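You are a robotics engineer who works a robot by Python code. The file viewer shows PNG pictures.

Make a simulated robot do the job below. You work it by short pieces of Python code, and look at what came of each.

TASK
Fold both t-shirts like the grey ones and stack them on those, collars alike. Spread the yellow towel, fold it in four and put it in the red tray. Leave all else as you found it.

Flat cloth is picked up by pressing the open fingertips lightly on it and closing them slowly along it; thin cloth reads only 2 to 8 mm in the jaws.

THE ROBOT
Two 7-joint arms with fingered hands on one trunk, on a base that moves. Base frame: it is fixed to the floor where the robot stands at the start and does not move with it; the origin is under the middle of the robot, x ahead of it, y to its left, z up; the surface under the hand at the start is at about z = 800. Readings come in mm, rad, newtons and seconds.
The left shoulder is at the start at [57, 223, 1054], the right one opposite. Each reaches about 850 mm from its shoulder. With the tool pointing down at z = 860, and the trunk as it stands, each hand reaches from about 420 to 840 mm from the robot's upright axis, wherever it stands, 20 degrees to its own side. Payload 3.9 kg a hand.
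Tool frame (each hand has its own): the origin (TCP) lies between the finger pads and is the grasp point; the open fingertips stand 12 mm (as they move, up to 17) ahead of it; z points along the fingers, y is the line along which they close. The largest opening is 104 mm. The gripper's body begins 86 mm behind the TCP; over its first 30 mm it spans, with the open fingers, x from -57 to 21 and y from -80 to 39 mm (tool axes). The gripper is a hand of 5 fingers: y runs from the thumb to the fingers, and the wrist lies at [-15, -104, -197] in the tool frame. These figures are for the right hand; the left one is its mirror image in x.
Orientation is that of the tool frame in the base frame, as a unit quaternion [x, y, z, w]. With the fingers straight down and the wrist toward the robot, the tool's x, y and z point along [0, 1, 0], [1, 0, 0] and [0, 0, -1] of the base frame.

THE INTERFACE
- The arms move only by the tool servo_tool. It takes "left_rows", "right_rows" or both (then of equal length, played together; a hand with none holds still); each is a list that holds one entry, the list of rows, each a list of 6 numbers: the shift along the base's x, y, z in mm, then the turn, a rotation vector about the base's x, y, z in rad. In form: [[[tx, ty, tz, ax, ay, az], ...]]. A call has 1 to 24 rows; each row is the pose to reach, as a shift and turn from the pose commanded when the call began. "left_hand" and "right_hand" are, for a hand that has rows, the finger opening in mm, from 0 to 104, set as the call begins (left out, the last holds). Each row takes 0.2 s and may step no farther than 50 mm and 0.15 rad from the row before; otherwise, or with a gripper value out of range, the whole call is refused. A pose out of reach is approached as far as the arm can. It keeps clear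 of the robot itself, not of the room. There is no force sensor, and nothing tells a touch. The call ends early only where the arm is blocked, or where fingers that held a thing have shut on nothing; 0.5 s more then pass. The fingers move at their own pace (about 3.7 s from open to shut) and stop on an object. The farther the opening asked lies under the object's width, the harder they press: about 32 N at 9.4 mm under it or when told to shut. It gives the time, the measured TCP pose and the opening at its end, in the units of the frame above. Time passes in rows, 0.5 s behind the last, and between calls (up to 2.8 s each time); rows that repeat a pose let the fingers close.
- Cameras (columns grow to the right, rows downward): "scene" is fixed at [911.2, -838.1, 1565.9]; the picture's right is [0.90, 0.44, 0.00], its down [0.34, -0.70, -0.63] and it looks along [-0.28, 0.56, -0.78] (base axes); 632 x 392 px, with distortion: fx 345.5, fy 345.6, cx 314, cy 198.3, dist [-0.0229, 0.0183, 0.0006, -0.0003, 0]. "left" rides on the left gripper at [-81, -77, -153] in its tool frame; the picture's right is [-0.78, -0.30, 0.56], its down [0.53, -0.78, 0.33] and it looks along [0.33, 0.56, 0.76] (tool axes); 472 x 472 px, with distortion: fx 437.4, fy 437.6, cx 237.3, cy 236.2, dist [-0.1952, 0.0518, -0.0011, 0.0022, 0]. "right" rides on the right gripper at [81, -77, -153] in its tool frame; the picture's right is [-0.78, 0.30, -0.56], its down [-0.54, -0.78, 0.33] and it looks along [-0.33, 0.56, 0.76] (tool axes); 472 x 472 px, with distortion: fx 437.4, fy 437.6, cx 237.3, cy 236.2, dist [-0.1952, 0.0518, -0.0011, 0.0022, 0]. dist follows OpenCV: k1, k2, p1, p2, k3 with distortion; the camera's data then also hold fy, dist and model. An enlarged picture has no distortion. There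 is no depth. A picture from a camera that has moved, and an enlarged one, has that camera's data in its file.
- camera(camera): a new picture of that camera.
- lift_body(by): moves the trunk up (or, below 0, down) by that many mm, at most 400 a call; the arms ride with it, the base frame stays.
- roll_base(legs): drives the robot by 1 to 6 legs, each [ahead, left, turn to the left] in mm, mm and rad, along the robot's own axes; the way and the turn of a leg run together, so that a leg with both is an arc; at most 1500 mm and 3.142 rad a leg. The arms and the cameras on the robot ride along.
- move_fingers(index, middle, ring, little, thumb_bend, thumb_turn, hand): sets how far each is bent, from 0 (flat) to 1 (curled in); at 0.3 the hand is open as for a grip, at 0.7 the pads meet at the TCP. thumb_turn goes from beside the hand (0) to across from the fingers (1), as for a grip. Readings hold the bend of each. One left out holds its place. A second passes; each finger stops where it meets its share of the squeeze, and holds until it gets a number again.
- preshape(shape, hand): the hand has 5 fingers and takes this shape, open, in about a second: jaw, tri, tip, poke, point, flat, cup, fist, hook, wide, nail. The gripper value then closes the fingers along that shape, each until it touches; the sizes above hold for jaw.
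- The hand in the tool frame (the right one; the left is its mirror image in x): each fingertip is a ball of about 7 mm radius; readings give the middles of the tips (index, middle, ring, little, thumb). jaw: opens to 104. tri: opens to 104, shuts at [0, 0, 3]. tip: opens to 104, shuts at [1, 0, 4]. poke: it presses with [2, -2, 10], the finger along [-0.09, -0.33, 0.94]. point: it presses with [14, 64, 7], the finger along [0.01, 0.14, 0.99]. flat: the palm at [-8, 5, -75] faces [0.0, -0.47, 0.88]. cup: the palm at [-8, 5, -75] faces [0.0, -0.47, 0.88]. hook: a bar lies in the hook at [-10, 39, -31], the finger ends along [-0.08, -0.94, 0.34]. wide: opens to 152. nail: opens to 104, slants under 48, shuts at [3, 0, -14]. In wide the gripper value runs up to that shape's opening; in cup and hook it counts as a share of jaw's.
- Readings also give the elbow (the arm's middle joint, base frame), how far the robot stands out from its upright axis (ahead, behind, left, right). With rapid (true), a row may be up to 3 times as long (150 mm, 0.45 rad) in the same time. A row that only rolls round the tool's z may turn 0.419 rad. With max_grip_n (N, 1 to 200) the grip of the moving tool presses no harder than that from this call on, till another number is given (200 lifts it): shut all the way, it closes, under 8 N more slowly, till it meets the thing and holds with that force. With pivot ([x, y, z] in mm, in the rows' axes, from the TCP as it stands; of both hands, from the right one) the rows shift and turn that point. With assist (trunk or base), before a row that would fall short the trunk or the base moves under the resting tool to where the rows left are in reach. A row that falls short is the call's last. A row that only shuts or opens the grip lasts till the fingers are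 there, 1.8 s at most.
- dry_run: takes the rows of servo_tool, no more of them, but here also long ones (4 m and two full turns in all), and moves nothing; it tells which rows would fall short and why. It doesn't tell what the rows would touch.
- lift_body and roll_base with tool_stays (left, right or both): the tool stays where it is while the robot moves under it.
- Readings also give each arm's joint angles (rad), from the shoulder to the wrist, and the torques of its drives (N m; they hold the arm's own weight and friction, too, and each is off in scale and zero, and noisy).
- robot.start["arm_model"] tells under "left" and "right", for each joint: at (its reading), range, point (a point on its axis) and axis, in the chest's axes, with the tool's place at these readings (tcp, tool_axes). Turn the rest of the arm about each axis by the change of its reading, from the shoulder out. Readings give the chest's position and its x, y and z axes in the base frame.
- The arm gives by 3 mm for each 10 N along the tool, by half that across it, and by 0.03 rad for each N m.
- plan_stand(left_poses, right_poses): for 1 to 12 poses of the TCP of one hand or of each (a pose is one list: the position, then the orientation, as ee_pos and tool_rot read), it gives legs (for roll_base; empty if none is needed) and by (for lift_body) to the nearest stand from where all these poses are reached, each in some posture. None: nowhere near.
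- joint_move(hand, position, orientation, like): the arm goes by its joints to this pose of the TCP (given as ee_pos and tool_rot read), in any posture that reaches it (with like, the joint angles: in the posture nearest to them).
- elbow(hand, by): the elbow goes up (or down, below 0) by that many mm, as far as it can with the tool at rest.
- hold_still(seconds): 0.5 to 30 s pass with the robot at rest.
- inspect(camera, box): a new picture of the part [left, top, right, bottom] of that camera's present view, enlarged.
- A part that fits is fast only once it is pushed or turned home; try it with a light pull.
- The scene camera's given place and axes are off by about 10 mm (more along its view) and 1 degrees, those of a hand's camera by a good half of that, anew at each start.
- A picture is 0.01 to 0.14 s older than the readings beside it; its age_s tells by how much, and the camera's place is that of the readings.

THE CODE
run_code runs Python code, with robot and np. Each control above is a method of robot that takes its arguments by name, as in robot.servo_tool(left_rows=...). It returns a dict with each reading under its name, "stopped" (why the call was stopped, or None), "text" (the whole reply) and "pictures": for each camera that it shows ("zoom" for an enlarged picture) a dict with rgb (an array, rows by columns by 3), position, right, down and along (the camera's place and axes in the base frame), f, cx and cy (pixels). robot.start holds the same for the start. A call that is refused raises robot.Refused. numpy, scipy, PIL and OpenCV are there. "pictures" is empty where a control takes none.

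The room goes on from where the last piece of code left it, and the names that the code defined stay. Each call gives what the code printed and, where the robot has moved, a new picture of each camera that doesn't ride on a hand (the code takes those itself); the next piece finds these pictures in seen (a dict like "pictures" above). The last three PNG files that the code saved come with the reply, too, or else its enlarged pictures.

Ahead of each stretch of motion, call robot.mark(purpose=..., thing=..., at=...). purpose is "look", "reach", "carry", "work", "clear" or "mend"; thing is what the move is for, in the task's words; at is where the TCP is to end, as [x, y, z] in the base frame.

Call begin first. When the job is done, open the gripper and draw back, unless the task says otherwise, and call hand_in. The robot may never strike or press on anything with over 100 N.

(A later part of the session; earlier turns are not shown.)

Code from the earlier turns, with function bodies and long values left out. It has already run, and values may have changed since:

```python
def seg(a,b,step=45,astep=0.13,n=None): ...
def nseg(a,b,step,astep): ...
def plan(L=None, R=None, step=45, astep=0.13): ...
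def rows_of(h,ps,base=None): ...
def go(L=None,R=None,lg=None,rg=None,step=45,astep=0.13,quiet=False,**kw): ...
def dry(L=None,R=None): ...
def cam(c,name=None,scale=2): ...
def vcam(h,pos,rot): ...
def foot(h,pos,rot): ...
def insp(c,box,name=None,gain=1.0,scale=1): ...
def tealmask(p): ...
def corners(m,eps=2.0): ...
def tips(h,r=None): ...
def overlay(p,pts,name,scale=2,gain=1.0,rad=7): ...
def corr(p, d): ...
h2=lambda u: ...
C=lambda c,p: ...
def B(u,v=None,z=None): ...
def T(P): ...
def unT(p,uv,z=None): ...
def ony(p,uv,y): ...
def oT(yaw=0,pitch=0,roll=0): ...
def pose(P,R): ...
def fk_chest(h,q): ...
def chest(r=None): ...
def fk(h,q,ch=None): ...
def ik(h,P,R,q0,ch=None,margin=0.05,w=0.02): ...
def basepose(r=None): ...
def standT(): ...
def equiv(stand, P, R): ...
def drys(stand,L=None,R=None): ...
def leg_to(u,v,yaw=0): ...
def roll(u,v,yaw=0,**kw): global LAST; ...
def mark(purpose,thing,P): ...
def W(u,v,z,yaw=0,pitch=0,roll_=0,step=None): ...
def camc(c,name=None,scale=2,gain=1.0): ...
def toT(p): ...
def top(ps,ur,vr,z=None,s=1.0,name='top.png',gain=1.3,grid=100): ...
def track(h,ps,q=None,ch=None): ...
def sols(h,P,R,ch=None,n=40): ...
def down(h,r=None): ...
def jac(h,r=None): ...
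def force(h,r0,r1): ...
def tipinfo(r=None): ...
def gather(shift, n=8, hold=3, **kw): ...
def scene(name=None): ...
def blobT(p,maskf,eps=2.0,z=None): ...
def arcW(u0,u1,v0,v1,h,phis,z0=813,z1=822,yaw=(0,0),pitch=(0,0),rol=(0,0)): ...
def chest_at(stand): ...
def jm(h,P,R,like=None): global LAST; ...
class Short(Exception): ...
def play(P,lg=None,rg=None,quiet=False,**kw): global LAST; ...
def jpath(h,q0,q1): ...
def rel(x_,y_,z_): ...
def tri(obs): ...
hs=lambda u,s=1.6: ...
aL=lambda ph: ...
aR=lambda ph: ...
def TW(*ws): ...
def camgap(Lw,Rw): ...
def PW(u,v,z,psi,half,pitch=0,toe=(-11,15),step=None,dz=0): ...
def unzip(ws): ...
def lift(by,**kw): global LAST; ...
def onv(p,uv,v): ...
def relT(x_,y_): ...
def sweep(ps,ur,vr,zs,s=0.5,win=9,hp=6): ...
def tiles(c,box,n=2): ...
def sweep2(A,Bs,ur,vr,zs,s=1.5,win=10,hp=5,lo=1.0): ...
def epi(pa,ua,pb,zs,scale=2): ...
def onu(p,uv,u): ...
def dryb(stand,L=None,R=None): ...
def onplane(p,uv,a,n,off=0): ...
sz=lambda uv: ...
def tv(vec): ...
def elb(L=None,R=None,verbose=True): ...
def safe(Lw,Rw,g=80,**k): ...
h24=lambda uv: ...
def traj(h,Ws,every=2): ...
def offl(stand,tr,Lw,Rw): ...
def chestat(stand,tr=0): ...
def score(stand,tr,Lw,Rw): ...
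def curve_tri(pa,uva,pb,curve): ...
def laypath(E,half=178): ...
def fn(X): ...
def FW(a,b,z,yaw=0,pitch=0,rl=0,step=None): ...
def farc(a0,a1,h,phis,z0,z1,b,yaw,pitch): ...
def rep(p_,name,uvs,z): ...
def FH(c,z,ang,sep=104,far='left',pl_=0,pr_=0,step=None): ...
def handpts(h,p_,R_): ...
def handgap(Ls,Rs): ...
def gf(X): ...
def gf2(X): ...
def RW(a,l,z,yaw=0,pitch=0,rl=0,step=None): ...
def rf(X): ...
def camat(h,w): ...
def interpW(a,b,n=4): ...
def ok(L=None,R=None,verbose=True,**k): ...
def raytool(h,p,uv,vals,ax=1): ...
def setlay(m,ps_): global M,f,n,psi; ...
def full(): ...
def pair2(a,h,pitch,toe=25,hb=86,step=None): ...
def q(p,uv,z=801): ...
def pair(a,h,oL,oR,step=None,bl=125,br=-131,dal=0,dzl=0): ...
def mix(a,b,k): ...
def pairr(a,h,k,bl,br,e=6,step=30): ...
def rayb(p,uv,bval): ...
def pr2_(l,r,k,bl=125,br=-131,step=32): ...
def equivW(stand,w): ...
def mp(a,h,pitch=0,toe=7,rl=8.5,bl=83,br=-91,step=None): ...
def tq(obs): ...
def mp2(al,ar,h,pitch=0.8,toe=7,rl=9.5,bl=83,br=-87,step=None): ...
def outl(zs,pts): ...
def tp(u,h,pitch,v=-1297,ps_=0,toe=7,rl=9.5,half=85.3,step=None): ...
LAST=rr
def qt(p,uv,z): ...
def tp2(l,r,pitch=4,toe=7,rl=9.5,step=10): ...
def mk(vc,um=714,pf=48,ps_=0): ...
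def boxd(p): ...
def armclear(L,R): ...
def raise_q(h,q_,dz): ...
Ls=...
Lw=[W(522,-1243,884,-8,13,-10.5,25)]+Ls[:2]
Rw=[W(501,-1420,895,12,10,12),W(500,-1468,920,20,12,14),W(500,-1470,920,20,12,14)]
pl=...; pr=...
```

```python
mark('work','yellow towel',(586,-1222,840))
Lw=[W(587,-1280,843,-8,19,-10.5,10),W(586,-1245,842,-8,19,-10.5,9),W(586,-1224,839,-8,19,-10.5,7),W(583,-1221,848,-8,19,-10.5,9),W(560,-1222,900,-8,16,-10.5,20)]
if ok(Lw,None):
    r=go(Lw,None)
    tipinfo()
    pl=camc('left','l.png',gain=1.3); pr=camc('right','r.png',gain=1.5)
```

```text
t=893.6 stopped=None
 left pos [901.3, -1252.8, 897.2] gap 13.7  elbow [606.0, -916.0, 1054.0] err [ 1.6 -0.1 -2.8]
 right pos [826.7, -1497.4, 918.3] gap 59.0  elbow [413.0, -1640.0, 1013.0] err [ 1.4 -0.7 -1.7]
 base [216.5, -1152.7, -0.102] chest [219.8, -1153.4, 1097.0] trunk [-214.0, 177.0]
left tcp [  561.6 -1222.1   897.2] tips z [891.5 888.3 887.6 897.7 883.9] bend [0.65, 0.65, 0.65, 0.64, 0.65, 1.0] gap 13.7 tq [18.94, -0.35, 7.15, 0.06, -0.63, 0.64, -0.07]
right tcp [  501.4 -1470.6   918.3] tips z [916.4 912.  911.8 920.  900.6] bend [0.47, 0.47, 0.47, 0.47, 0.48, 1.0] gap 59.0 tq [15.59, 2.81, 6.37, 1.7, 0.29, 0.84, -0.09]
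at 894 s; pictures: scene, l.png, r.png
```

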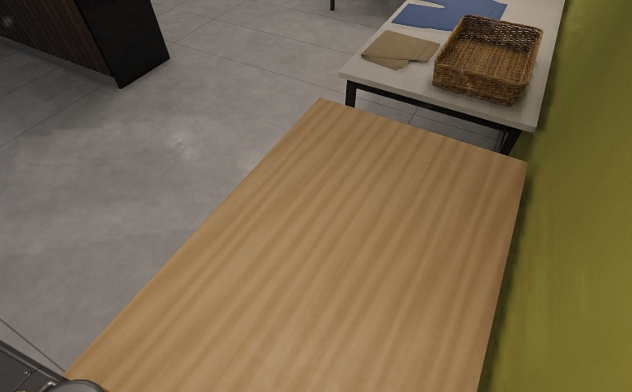

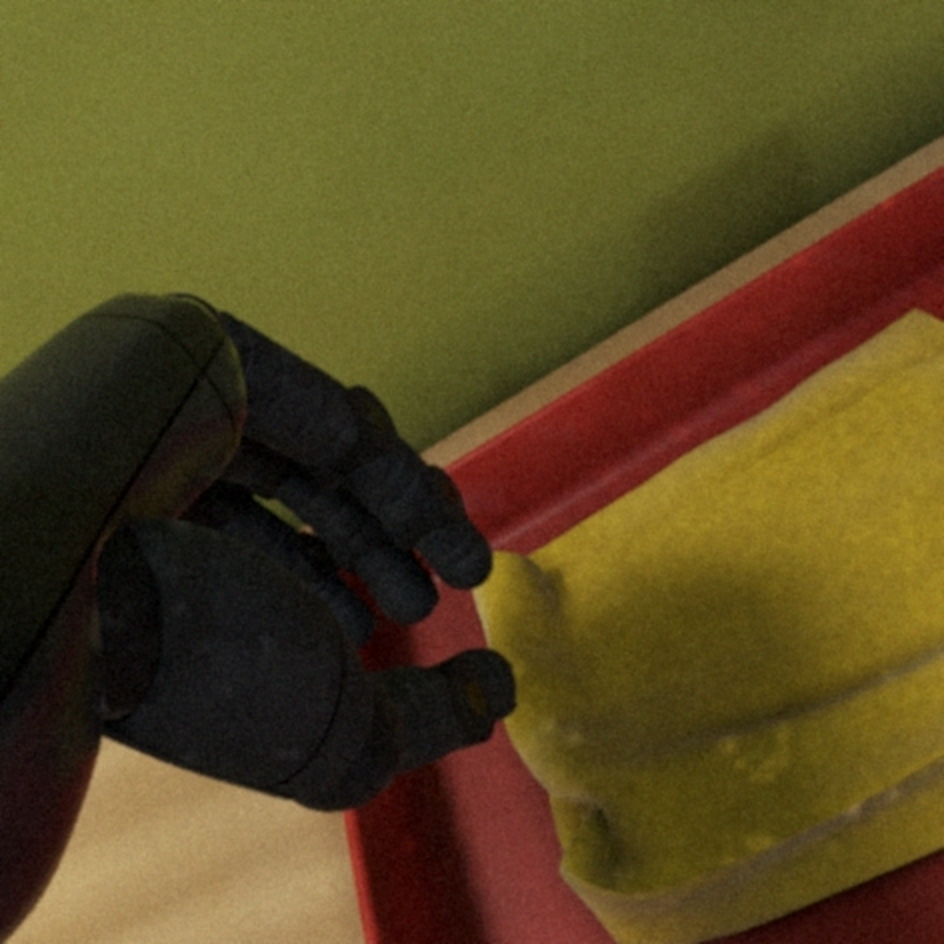

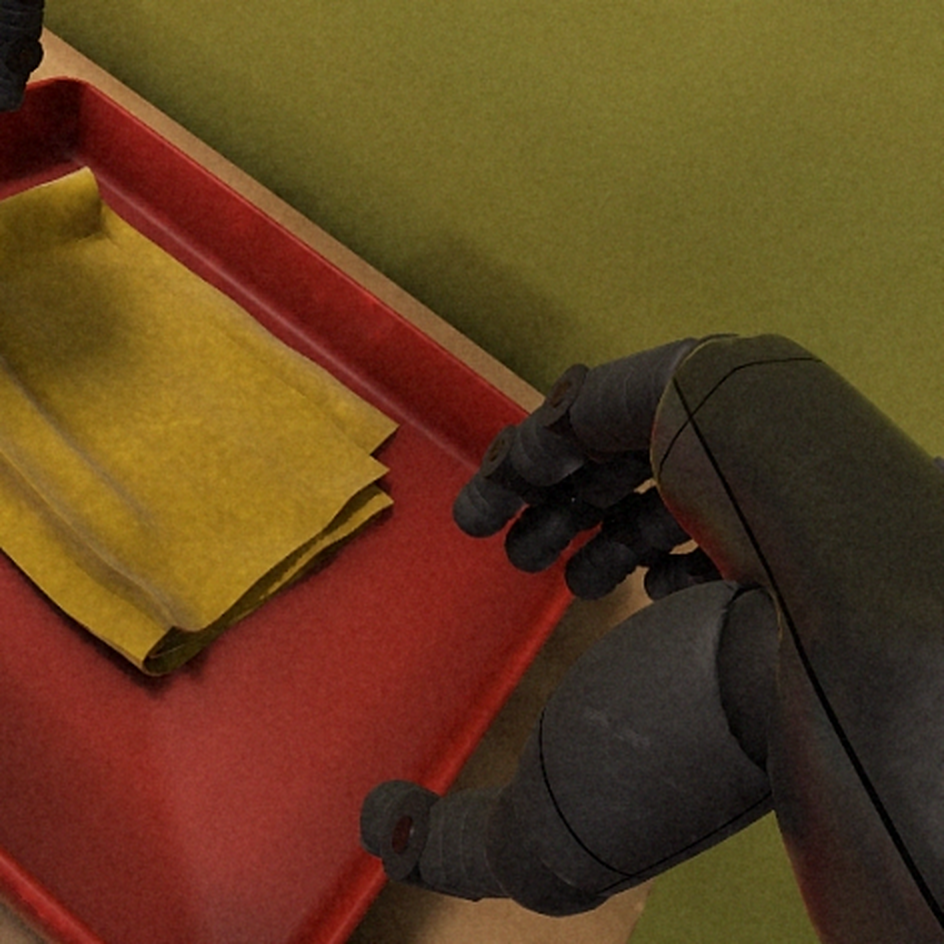

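```python
z1=insp('right',[0,50,120,170],'z1.png',1.8,2)
z2=insp('left',[200,250,420,470],'z2.png',1.6,2)
print('top far',tri([(pl,h2((500,550))),(pr,h2((87,168)))]))
print('base far',tri([(pl,h2((560,582))),(pr,h2((104,230)))]))
```

```text
top far (array([  624.5, -1227. ,   847.3]), [0.1, 0.1])
base far (array([  631.4, -1234.9,   815.1]), [1.1, 1.1])
at 894 s; pictures: z1.png, z2.png
```

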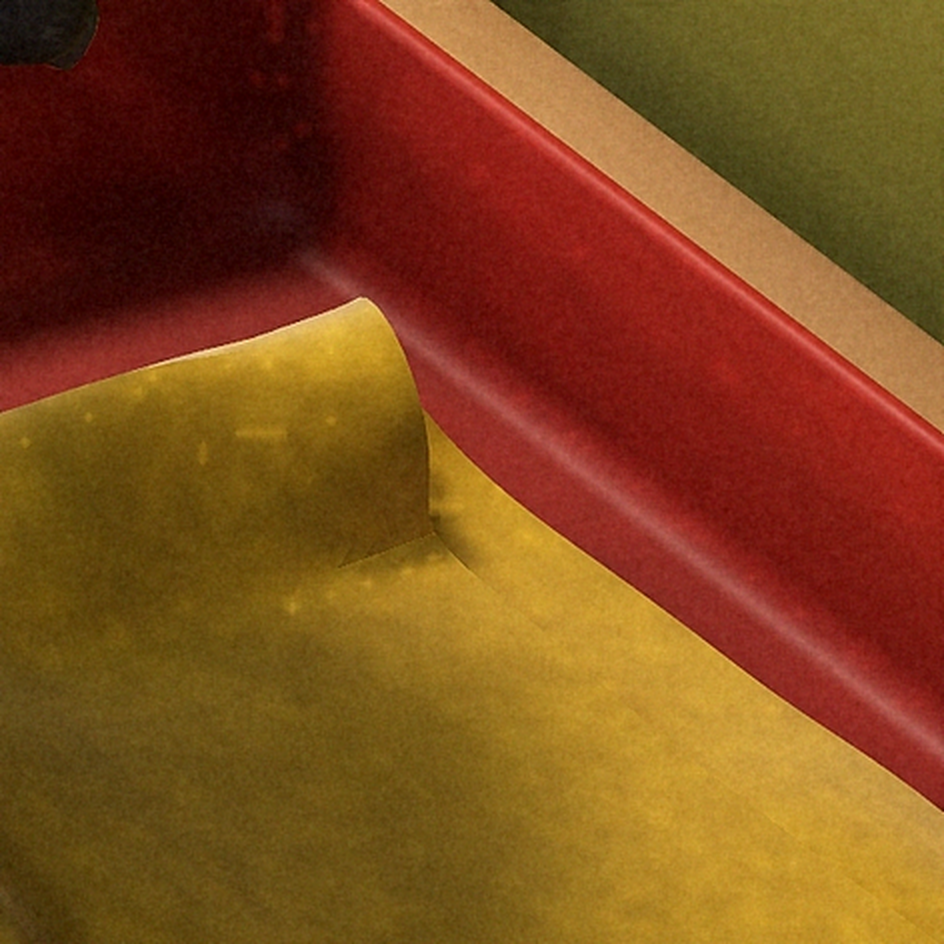

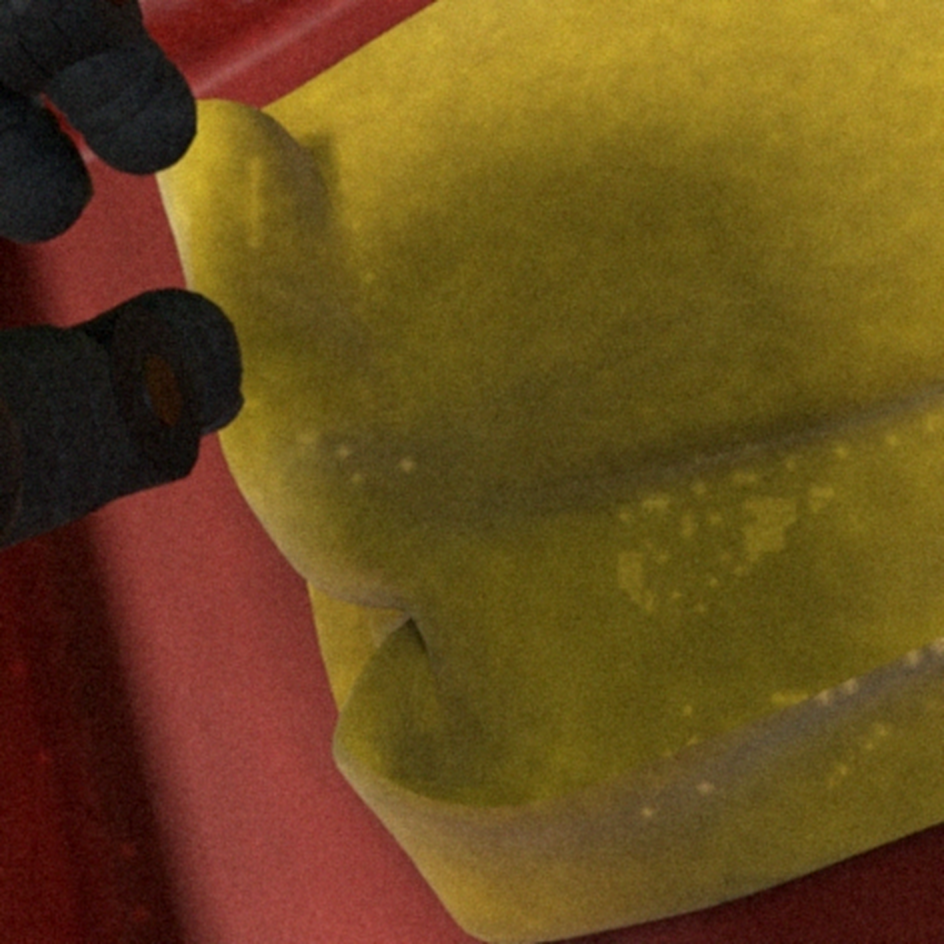

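```python
zc=insp('right',[130,190,220,280],'z1.png',1.8,2)
st=(-127.9,-1162.2,-2.49)
for tr in (35,0,-30,-60):
    print(tr,[ (yaw,p_,score(st,tr,None,[W(540,-1420,900,yaw,10,10),W(617,-1395,850,yaw,p_+3,10),W(617,-1395,820,yaw,p_,8)])) for yaw in (15,28) for p_ in (-2,3,8)])
```

```text
35 [(15, -2, (np.float64(0.04), 992)), (15, 3, (np.float64(0.21), 992)), (15, 8, (np.float64(0.28), 990)), (28, -2, (-1, 0)), (28, 3, (-1, 0)), (28, 8, (np.float64(0.15), 996))]
0 [(15, -2, (np.float64(0.19), 967)), (15, 3, (np.float64(0.27), 967)), (15, 8, (np.float64(0.33), 961)), (28, -2, (-1, 0)), (28, 3, (np.float64(0.14), 972)), (28, 8, (np.float64(0.23), 972))]
-30 [(15, -2, (np.float64(0.24), 946)), (15, 3, (np.float64(0.31), 946)), (15, 8, (np.float64(0.36), 938)), (28, -2, (np.float64(0.04), 951)), (28, 3, (np.float64(0.21), 951)), (28, 8, (np.float64(0.28), 951))]
-60 [(15, -2, (np.float64(0.27), 927)), (15, 3, (np.float64(0.33), 927)), (15, 8, (np.float64(0.38), 916)), (28, -2, (np.float64(0.15), 931)), (28, 3, (np.float64(0.25), 931)), (28, 8, (np.float64(0.31), 929))]
at 894 s; pictures: z1.png
```

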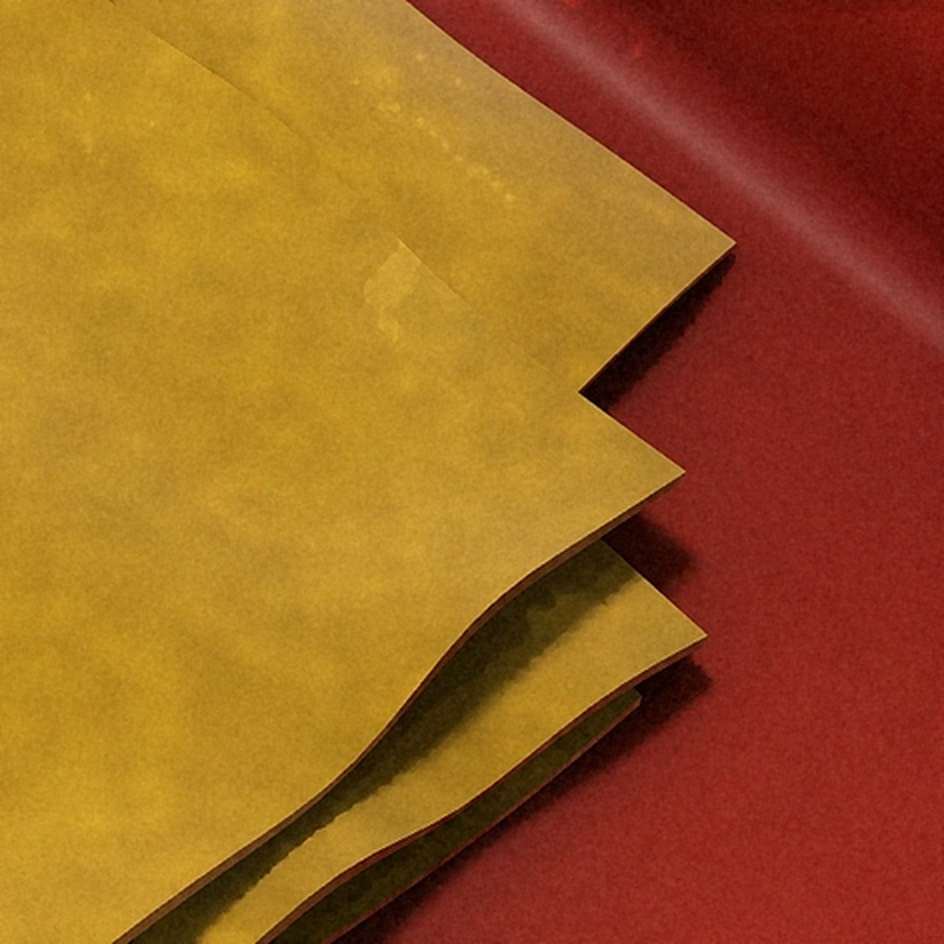

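```python
cs={}
for nm,uv,z in [('C',(736,243),806.5),('top',(685,471),812.5),('A',(707,635),809.5),('D',(640,695),805.5),('topedge1',(480,615),817),('topedge2',(320,795),814),('topedge3',(115,940),815),('Aedge',(420,830),810),('Aedge2',(260,940),809),('Dedge',(330,940),805),('Cfar',(410,2),807),('topfar',(400,240),811),('topfar2',(110,2),811),('notch',(581,392),811)]:
    cs[nm]=np.array(qt(zc,uv,z)); print(nm,cs[nm])
import itertools
for a,b in itertools.combinations(['C','top','A','D'],2): print(a,b,round(np.linalg.norm(cs[a]-cs[b])))
```

```text
C [  650. -1397.]
top [  620.6 -1409.3]
A [  611.3 -1419. ]
D [  605.9 -1417.9]
topedge1 [  592.9 -1407.4]
topedge2 [  573.7 -1408.3]
topedge3 [  553.2 -1406. ]
Aedge [  579.7 -1414.3]
Aedge2 [  564.5 -1411.7]
Dedge [  571.  -1414.4]
Cfar [  648.5 -1362.9]
topfar [  622.8 -1379.7]
topfar2 [  623.8 -1349.3]
notch [  621.8 -1398.6]
C top 32
C A 45
C D 49
top A 13
top D 17
A D 6
at 894 s; pictures: none, as the robot has not moved
```

```python
tl=np.array([[-6,22,9.5],[11,22,10.5],[28,22.5,6.5],[43,23,-7],[0,-22.5,8.5]])
print(LAST['left_fingertips'],LAST['right_fingertips'])
for yaw,p_,rl_ in [(-33,2,-8),(-33,4,-9),(-25,3,-9)]:
    w=W(587,-1213,823,yaw,p_,rl_)
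    print(yaw,p_,rl_,np.array([T(w[0]+w[1].apply(t_)) for t_ in tl]).round(0).tolist(), ok([W(570,-1240,880,yaw,8,rl_),w],None))
def poke(u,v,z,yaw=10,pitch=20,rl=6,step=None):
    R0=oT(yaw,pitch,rl); w=(B(u,v,z)-R0.apply([2,-2,10]),R0); return w+(step,) if step else w
Rw=[poke(575,-1425,880),poke(604,-1408,835),poke(606,-1408,807),poke(632,-1404,807)]
Lw=[W(570,-1235,890,-20,10,-9),W(587,-1245,868,-33,4,-9),W(587,-1213,823,-33,4,-9),W(597,-1213,823,-33,5,-9)]
print(safe(Lw,Rw,70),armclear(Lw,Rw),camgap(Lw,Rw))
```

```text
[[-5.6, 14.0, 3.6], [10.9, 14.0, 3.9], [28.2, 13.7, 1.3], [43.9, 16.9, -11.4], [0.3, -14.9, 2.4]] [[5.6, 36.8, 3.9], [-10.9, 36.8, 4.2], [-28.0, 36.5, 0.0], [-43.0, 40.0, -11.8], [-0.2, -38.3, 3.1]]
-33 2 -8 [[602.0, -1231.0, 815.0], [611.0, -1217.0, 812.0], [621.0, -1203.0, 813.0], [630.0, -1189.0, 825.0], [568.0, -1202.0, 814.0]] True
-33 4 -9 [[602.0, -1231.0, 816.0], [611.0, -1217.0, 812.0], [621.0, -1203.0, 814.0], [630.0, -1188.0, 825.0], [568.0, -1202.0, 813.0]] True
-25 3 -9 [[604.0, -1229.0, 816.0], [611.0, -1214.0, 812.0], [619.0, -1198.0, 813.0], [626.0, -1183.0, 824.0], [566.0, -1205.0, 813.0]] True
True {'left': ((178, array([ 249., -908., 1057.]), array([  426., -1153.,  1058.])), (184, array([ 244., -987., 1034.]), array([  519., -1110.,  1006.]))), 'right': ((70, array([  156., -1555.,   969.]), array([  447., -1470.,   964.])), (72, array([  177., -1527.,   978.]), array([  473., -1466.,   964.])))} [131, 134, 158, 154]
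at 894 s; pictures: scene
```

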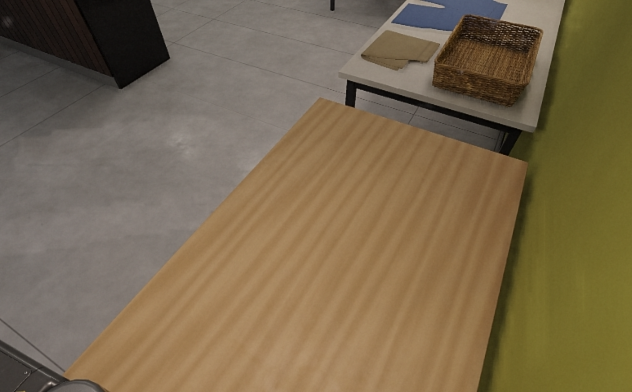

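```python
mark('reach','yellow towel',(604,-1408,842))
r=robot.preshape(shape='poke',hand='right'); LAST=r
print(r['right_fingertips'],r['right_bend'])
Rw=[poke(570,-1428,880,10,13,8,30),poke(605,-1408,834,10,13,8,20)]
Lw=[W(572,-1235,888,-20,10,-9,30),W(586,-1243,870,-33,4,-9,20)]
s_=safe(Lw,Rw,70); print(s_,armclear(Lw,Rw))
if s_:
    r=go(Lw,Rw,lg=30)
    tipinfo(); print([T(t_).round(1) for t_ in tips('right')]); print([T(t_).round(1) for t_ in tips('left')])
    pl=camc('left','l.png',gain=1.3); pr=camc('right','r.png',gain=1.5)
```

```text
[[0.8, 6.1, 5.2], [-9.2, -4.4, -41.1], [-25.6, -7.5, -52.5], [-38.8, -8.9, -55.0], [11.2, 1.9, -39.7]] [0.67, 0.89, 0.93, 0.92, 1.0, 0.95]
True {'left': ((178, array([ 249., -908., 1057.]), array([  427., -1153.,  1057.])), (198, array([ 246., -995., 1059.]), array([  511., -1142.,  1055.]))), 'right': ((107, array([  174., -1544.,   995.]), array([  468., -1475.,  1009.])), (107, array([  174., -1544.,   995.]), array([  468., -1475.,  1009.])))}
t=897.8 stopped=None
 left pos [926.6, -1275.3, 866.8] gap 29.2  elbow [598.0, -1007.0, 1056.0] err [ 2.1 -0.2 -3.2]
 right pos [935.2, -1445.6, 841.9] gap 0.0  elbow [494.0, -1550.0, 993.0] err [ 1.3 -1.2 -1.9]
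 base [216.5, -1152.7, -0.102] chest [220.7, -1153.2, 1097.0] trunk [-214.0, 177.0]
left tcp [  588.1 -1243.    866.8] tips z [858.3 855.3 855.9 866.6 855.6] bend [0.59, 0.59, 0.59, 0.58, 0.59, 1.0] gap 29.2 tq [20.02, -0.61, 3.9, 1.55, 0.12, 0.89, 0.0]
right tcp [  606.7 -1412.5   841.9] tips z [832.1 878.6 882.6 887.3 874.7] bend [0.71, 0.93, 0.95, 0.96, 1.0, 1.0] gap 0.0 tq [19.57, 0.76, 5.12, 2.79, 0.12, 0.76, -0.08]
[array([  606.9, -1409.3,   839.1]), array([  595.5, -1430. ,   885.6]), array([  593.6, -1447.2,   889.6]), array([  591.9, -1460.4,   894.3]), array([  594.8, -1414.2,   881.7])]
[array([  603.3, -1260.1,   865.3]), array([  612.8, -1246.4,   862.3]), array([  621.6, -1231.5,   862.9]), array([  631. , -1219. ,   873.6]), array([  569. , -1231.1,   862.6])]
at 898 s; pictures: scene, l.png, r.png
```

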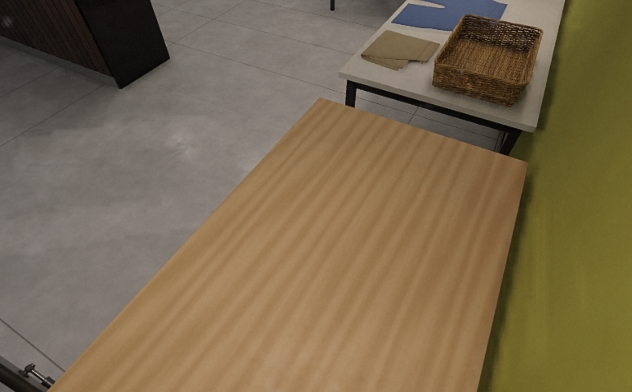

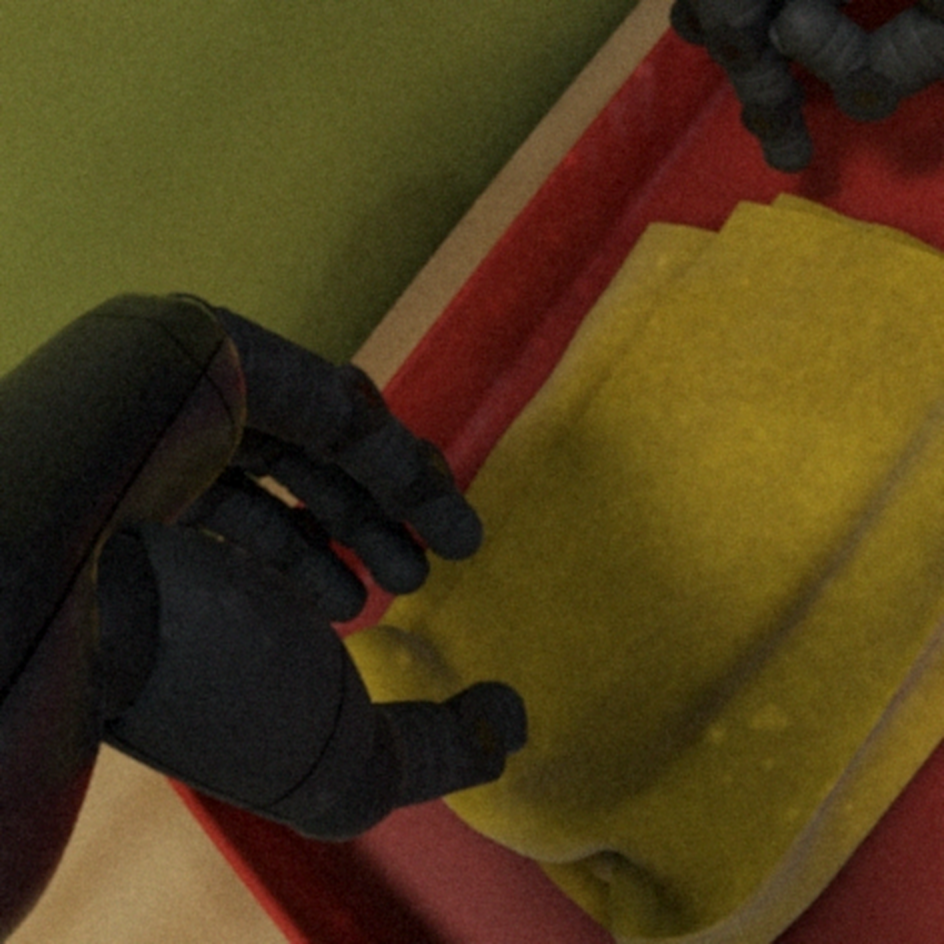

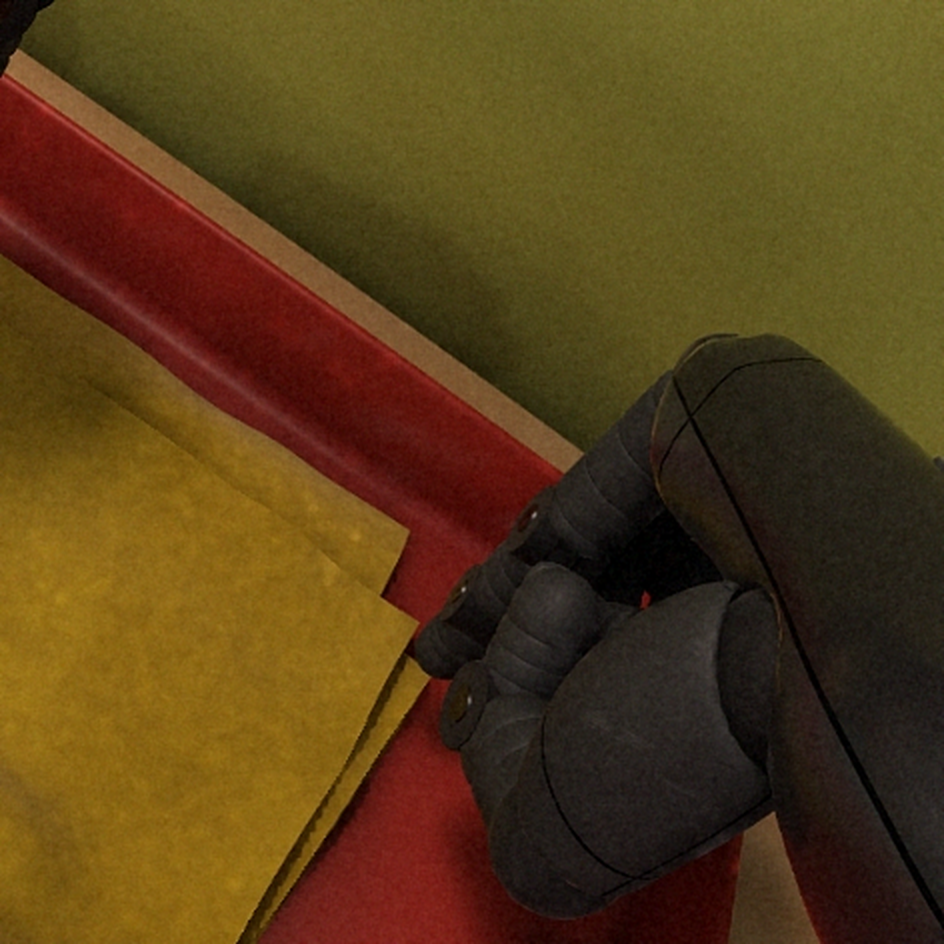

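```python
for nm,a,b in [('C',(649,224),(410,529)),('top',(740,201),(419,622)),('A',(780,193),(430,679)),('tip',(789,152),(440,654))]:
    print(nm,tri([(pl,h2(a)),(pr,h2(b))]))
print('top edge',[qt(pr,uv,z) for uv,z in [((403,650),814),((385,685),817),((365,728),815)]])
print('A edge',[qt(pr,uv,z) for uv,z in [((410,708),810),((385,745),810),((355,790),810)]])
print('far wall foot',[qt(pr,uv,804) for uv in [(200,350),(400,480)]], 'rim',[qt(pr,uv,841) for uv in [(200,222),(500,430)]])
```

```text
C (array([  662.3, -1393.8,   804.9]), [0.1, 0.1])
top (array([  630.8, -1407.3,   811.4]), [0.4, 0.4])
A (array([  622. , -1418. ,   806.4]), [1.1, 1.1])
tip (array([  608.1, -1410.2,   835.6]), [1.1, 1.1])
top edge [[617.9, -1406.3], [604.2, -1405.6], [592.6, -1406.4]]
A edge [[607.3, -1415.3], [594.6, -1413.6], [580.4, -1411.8]]
far wall foot [[673.2, -1312.3], [677.3, -1383.7]] rim [[676.4, -1296.6], [678.7, -1397.2]]
at 898 s; pictures: none, as the robot has not moved
```

```python
mark('work','yellow towel',(586,-1214,821))
Lw=[W(585,-1222,838,-33,4,-9,12),W(585,-1215,826,-33,4,-9,7),W(585,-1214,821.5,-33,4,-9,3)]
Rw=[poke(604,-1408,818,10,13,8,12),poke(604,-1408,811,10,13,8,7),poke(604,-1408,807,10,13,8,3)]
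s_=safe(Lw,Rw,70); print(s_,armclear(Lw,Rw)['right'])
if s_:
    r=go(Lw,Rw)
    tipinfo(); print([T(t_).round(1) for t_ in tips('right')][0]); print([T(t_).round(1) for t_ in tips('left')])
    pl=camc('left','l.png',gain=1.3); pr=camc('right','r.png',gain=1.5)
```

```text
True ((85, array([  171., -1540.,   980.]), array([  467., -1475.,   982.])), (85, array([  171., -1540.,   980.]), array([  467., -1475.,   982.])))
t=899.8 stopped=None
 left pos [926.4, -1246.6, 818.9] gap 29.5  elbow [599.0, -979.0, 1032.0] err [ 1.2 -0.5 -2.6]
 right pos [934.0, -1445.8, 816.1] gap 0.0  elbow [491.0, -1546.0, 982.0] err [ 1.1 -1.5 -0.7]
 base [216.5, -1152.7, -0.102] chest [219.9, -1152.9, 1098.1] trunk [-214.0, 177.0]
left tcp [  586.3 -1214.4   818.9] tips z [810.5 807.5 809.  818.7 807.6] bend [0.59, 0.59, 0.59, 0.58, 0.59, 1.0] gap 29.5 tq [19.72, -1.16, 3.98, 0.98, 0.13, 0.82, -0.12]
right tcp [  605.5 -1412.8   816.1] tips z [806.3 852.8 856.8 861.4 848.8] bend [0.71, 0.93, 0.95, 0.96, 1.0, 1.0] gap 0.0 tq [17.35, -0.12, 3.91, 2.14, 0.13, 0.42, -0.08]
[  605.7 -1409.6   813.3]
[array([  601.5, -1231.5,   817.5]), array([  610.9, -1217.8,   814.5]), array([  620.6, -1203.2,   816. ]), array([  629.1, -1190.3,   825.7]), array([  567.1, -1202.5,   814.6])]
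at 900 s; pictures: scene, l.png, r.png
```

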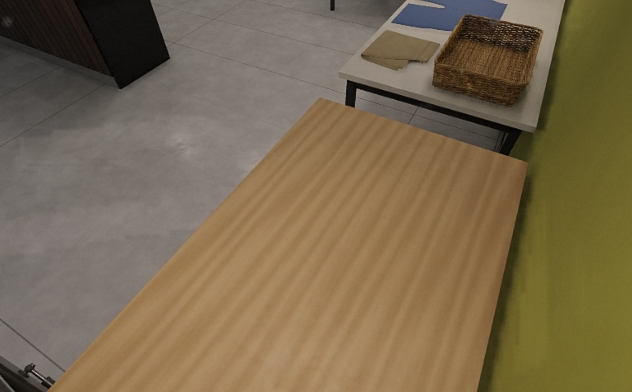

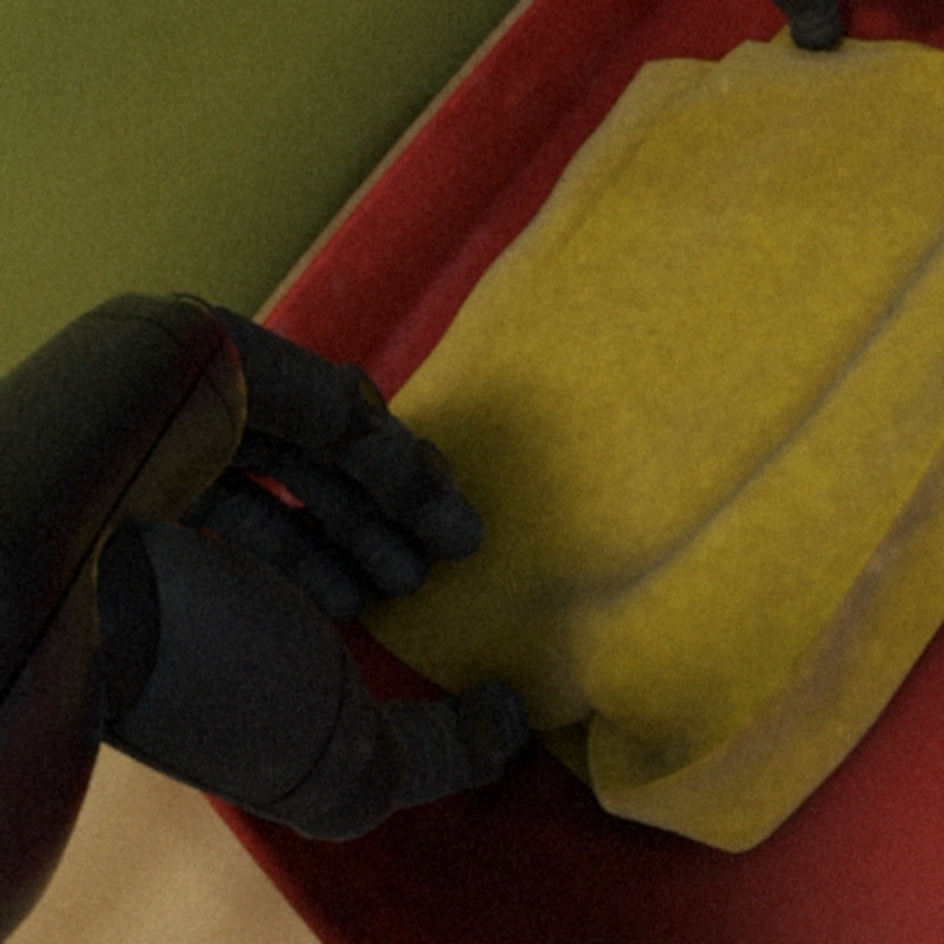

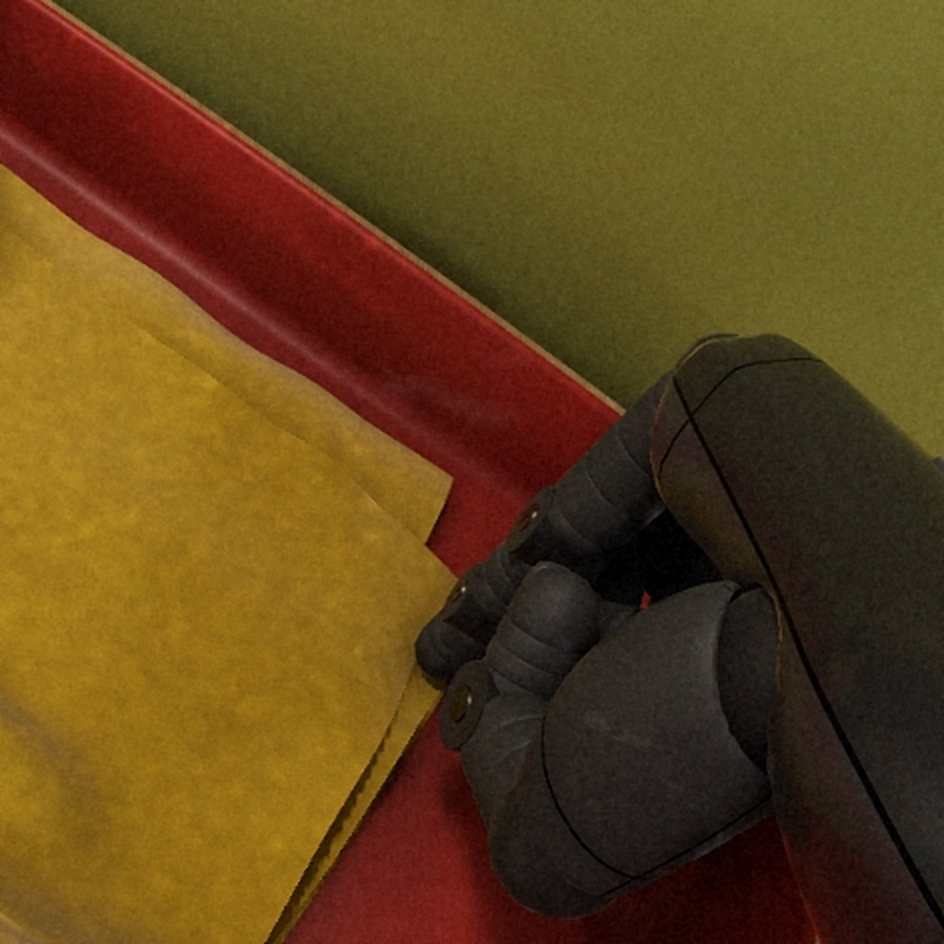

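```python
mark('work','yellow towel',(632,-1408,816))
Lw=[W(590,-1213,819.5,-33,4,-9,4),W(598,-1212,818.5,-33,4,-9,4)]
Rw=[poke(615,-1407.5,806.5,10,13,8,4),poke(632,-1405,806.5,10,13,8,4)]
s_=safe(Lw,Rw,70); print(s_)
if s_:
    r=go(Lw,Rw)
    tipinfo(); print([T(t_).round(1) for t_ in tips('right')][0])
    pl=camc('left','l.png',gain=1.3); pr=camc('right','r.png',gain=1.5)
```

```text
True
t=901.9 stopped=None
 left pos [939.6, -1245.6, 817.5] gap 30.2  elbow [591.0, -1022.0, 1040.0] err [ 1.3 -0.7 -1. ]
 right pos [961.9, -1443.7, 816.0] gap 0.0  elbow [517.0, -1508.0, 995.0] err [ 0.9 -0.7 -0.3]
 base [216.5, -1152.7, -0.102] chest [218.8, -1152.7, 1098.0] trunk [-214.0, 177.0]
left tcp [  599.4 -1212.6   817.5] tips z [809.1 806.1 807.7 817.4 806.2] bend [0.59, 0.59, 0.59, 0.58, 0.58, 1.0] gap 30.2 tq [17.57, -0.64, 1.24, 0.47, -0.2, 0.53, -0.06]
right tcp [  633.2 -1409.1   816. ] tips z [807.1 852.7 856.7 861.3 848.7] bend [0.71, 0.93, 0.95, 0.96, 1.0, 1.0] gap 0.0 tq [17.92, 0.12, 2.8, 2.77, 0.05, 0.54, -0.04]
[  635.8 -1406.5   814.1]
at 902 s; pictures: scene, l.png, r.png
```

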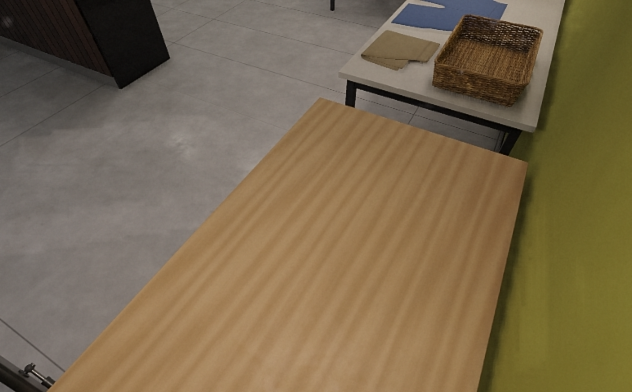

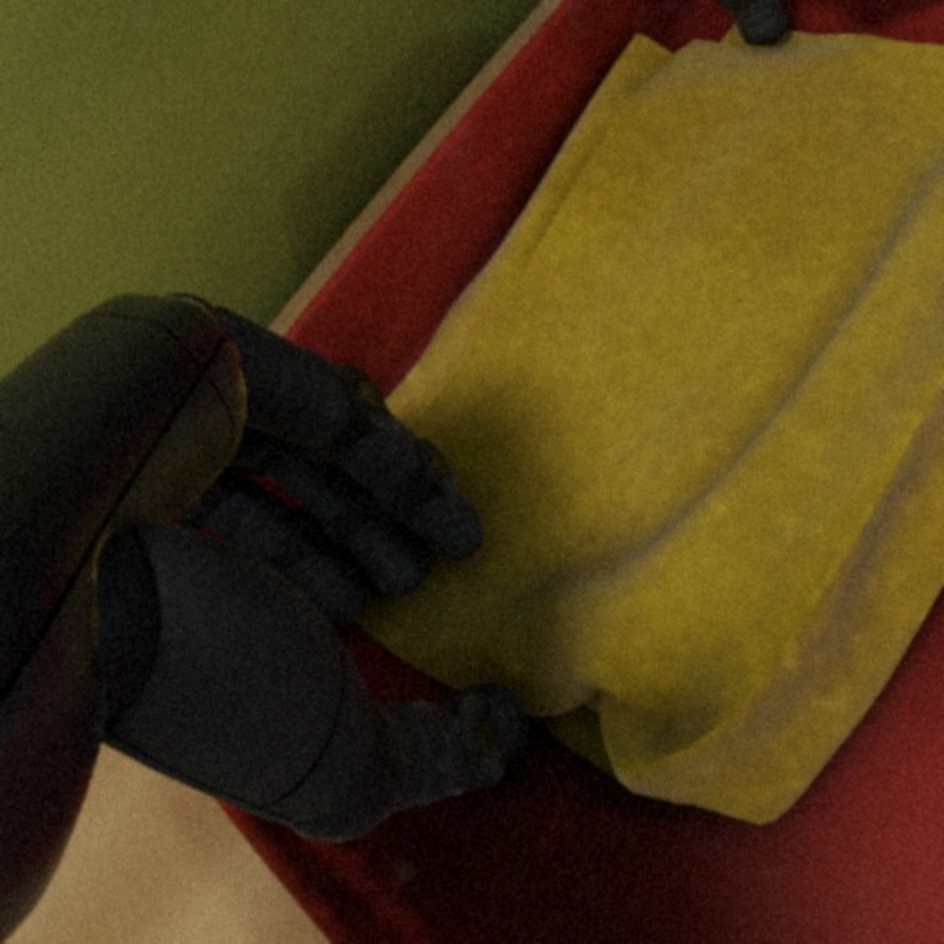

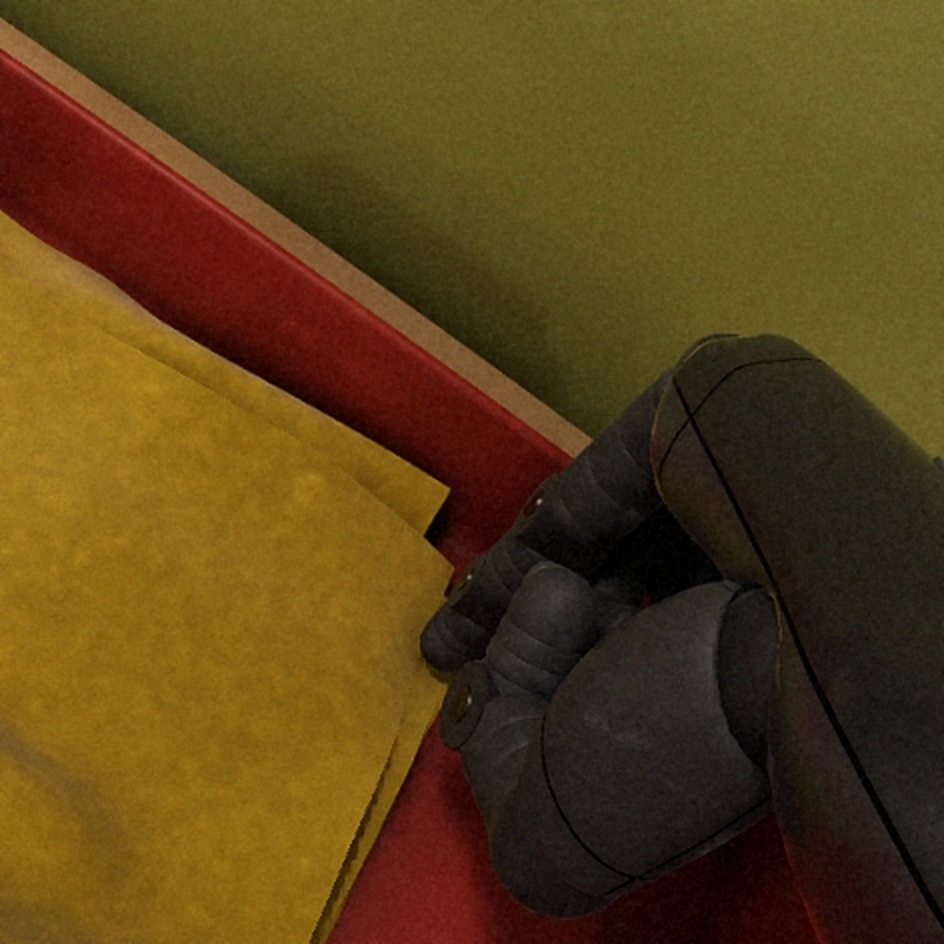

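```python
for nm,a,b in [('C',(637,33),(449,488)),('top',(692,41),(454,568))]:
    print(nm,tri([(pl,h2(a)),(pr,h2(b))]))
print('A',[qt(pl,(734,25),z) for z in (807,811)])
z1=insp('left',[290,0,410,120],'z1.png',1.8,2)
```

```text
C (array([  670.6, -1388.8,   818.4]), [0.0, 0.0])
top (array([  661.8, -1401.5,   805.7]), [0.4, 0.4])
A [[650.8, -1409.6], [646.9, -1404.9]]
at 902 s; pictures: z1.png
```

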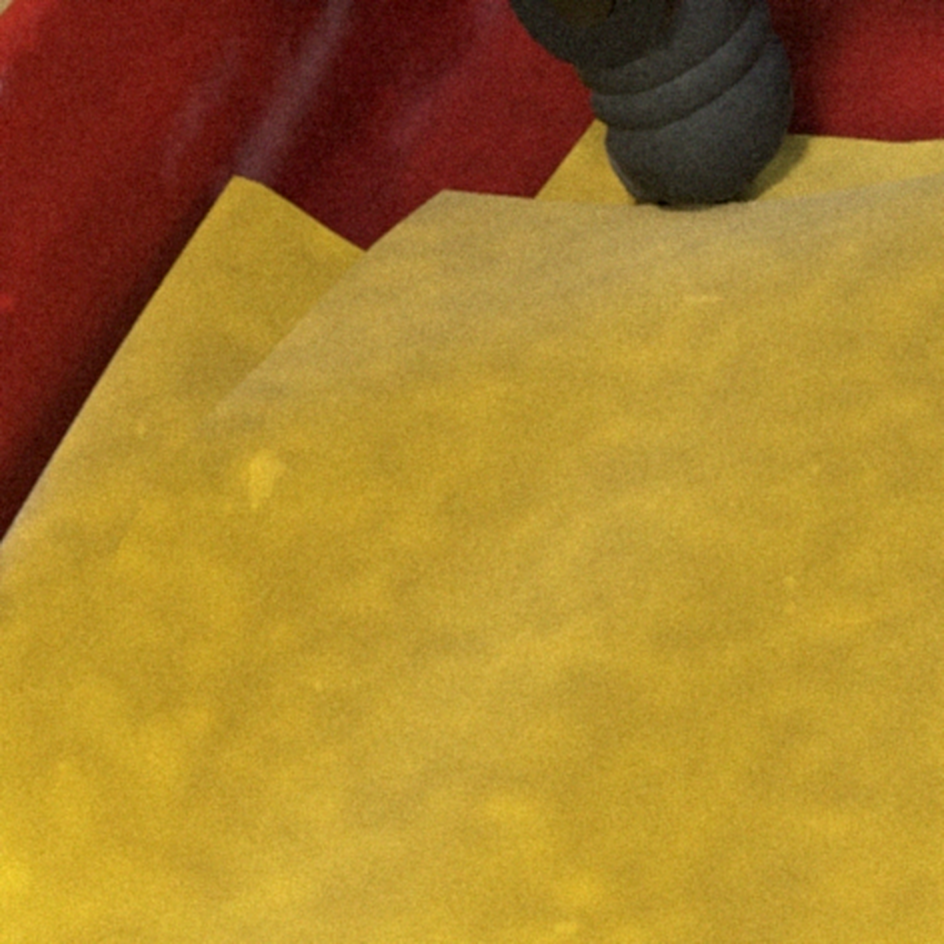

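```python
mark('clear','yellow towel',(500,-1420,960))
Lw=[W(597,-1212,840,-33,4,-9,10),W(570,-1205,900,-27,4,-9,25),W(500,-1200,975,-18,2,-9,35)]
Rw=[poke(631,-1405,828,10,13,8,10),poke(590,-1415,890,12,10,8,25),W(500,-1430,975,14,2,9,35)]
s_=safe(Lw,Rw,70); print(s_,armclear(Lw,Rw))
if s_:
    r=go(Lw,Rw)
    tipinfo()
    pl=camc('left','l.png',gain=1.3); pr=camc('right','r.png',gain=1.5)
```

```text
True {'left': ((184, array([  241., -1005.,  1042.]), array([  523., -1111.,  1011.])), (278, array([ 243., -872., 1120.]), array([  408., -1123.,  1164.]))), 'right': ((93, array([  193., -1502.,   997.]), array([  495., -1472.,   988.])), (173, array([  142., -1605.,  1050.]), array([  403., -1501.,  1164.])))}
t=905.0 stopped=None
 left pos [841.9, -1227.1, 971.9] gap 30.6  elbow [603.0, -883.0, 1122.0] err [ 0.8  0.1 -3.1]
 right pos [828.2, -1457.6, 974.5] gap 0.0  elbow [458.0, -1612.0, 1053.0] err [ 0.5 -0.8 -0.5]
 base [216.5, -1152.7, -0.102] chest [219.4, -1152.9, 1099.0] trunk [-214.0, 177.0]
left tcp [  500.8 -1199.9   971.9] tips z [962.7 959.7 961.2 970.9 961.4] bend [0.59, 0.58, 0.59, 0.58, 0.58, 1.0] gap 30.6 tq [17.92, -0.3, 7.33, -1.08, -0.4, 0.78, -0.13]
right tcp [  500.6 -1430.8   974.5] tips z [ 965.2 1012.8 1017.4 1022.5 1008.8] bend [0.71, 0.93, 0.95, 0.96, 1.0, 1.0] gap 0.0 tq [17.19, -0.08, 5.97, 0.95, 0.06, 0.67, -0.09]
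at 905 s; pictures: scene, l.png, r.png
```

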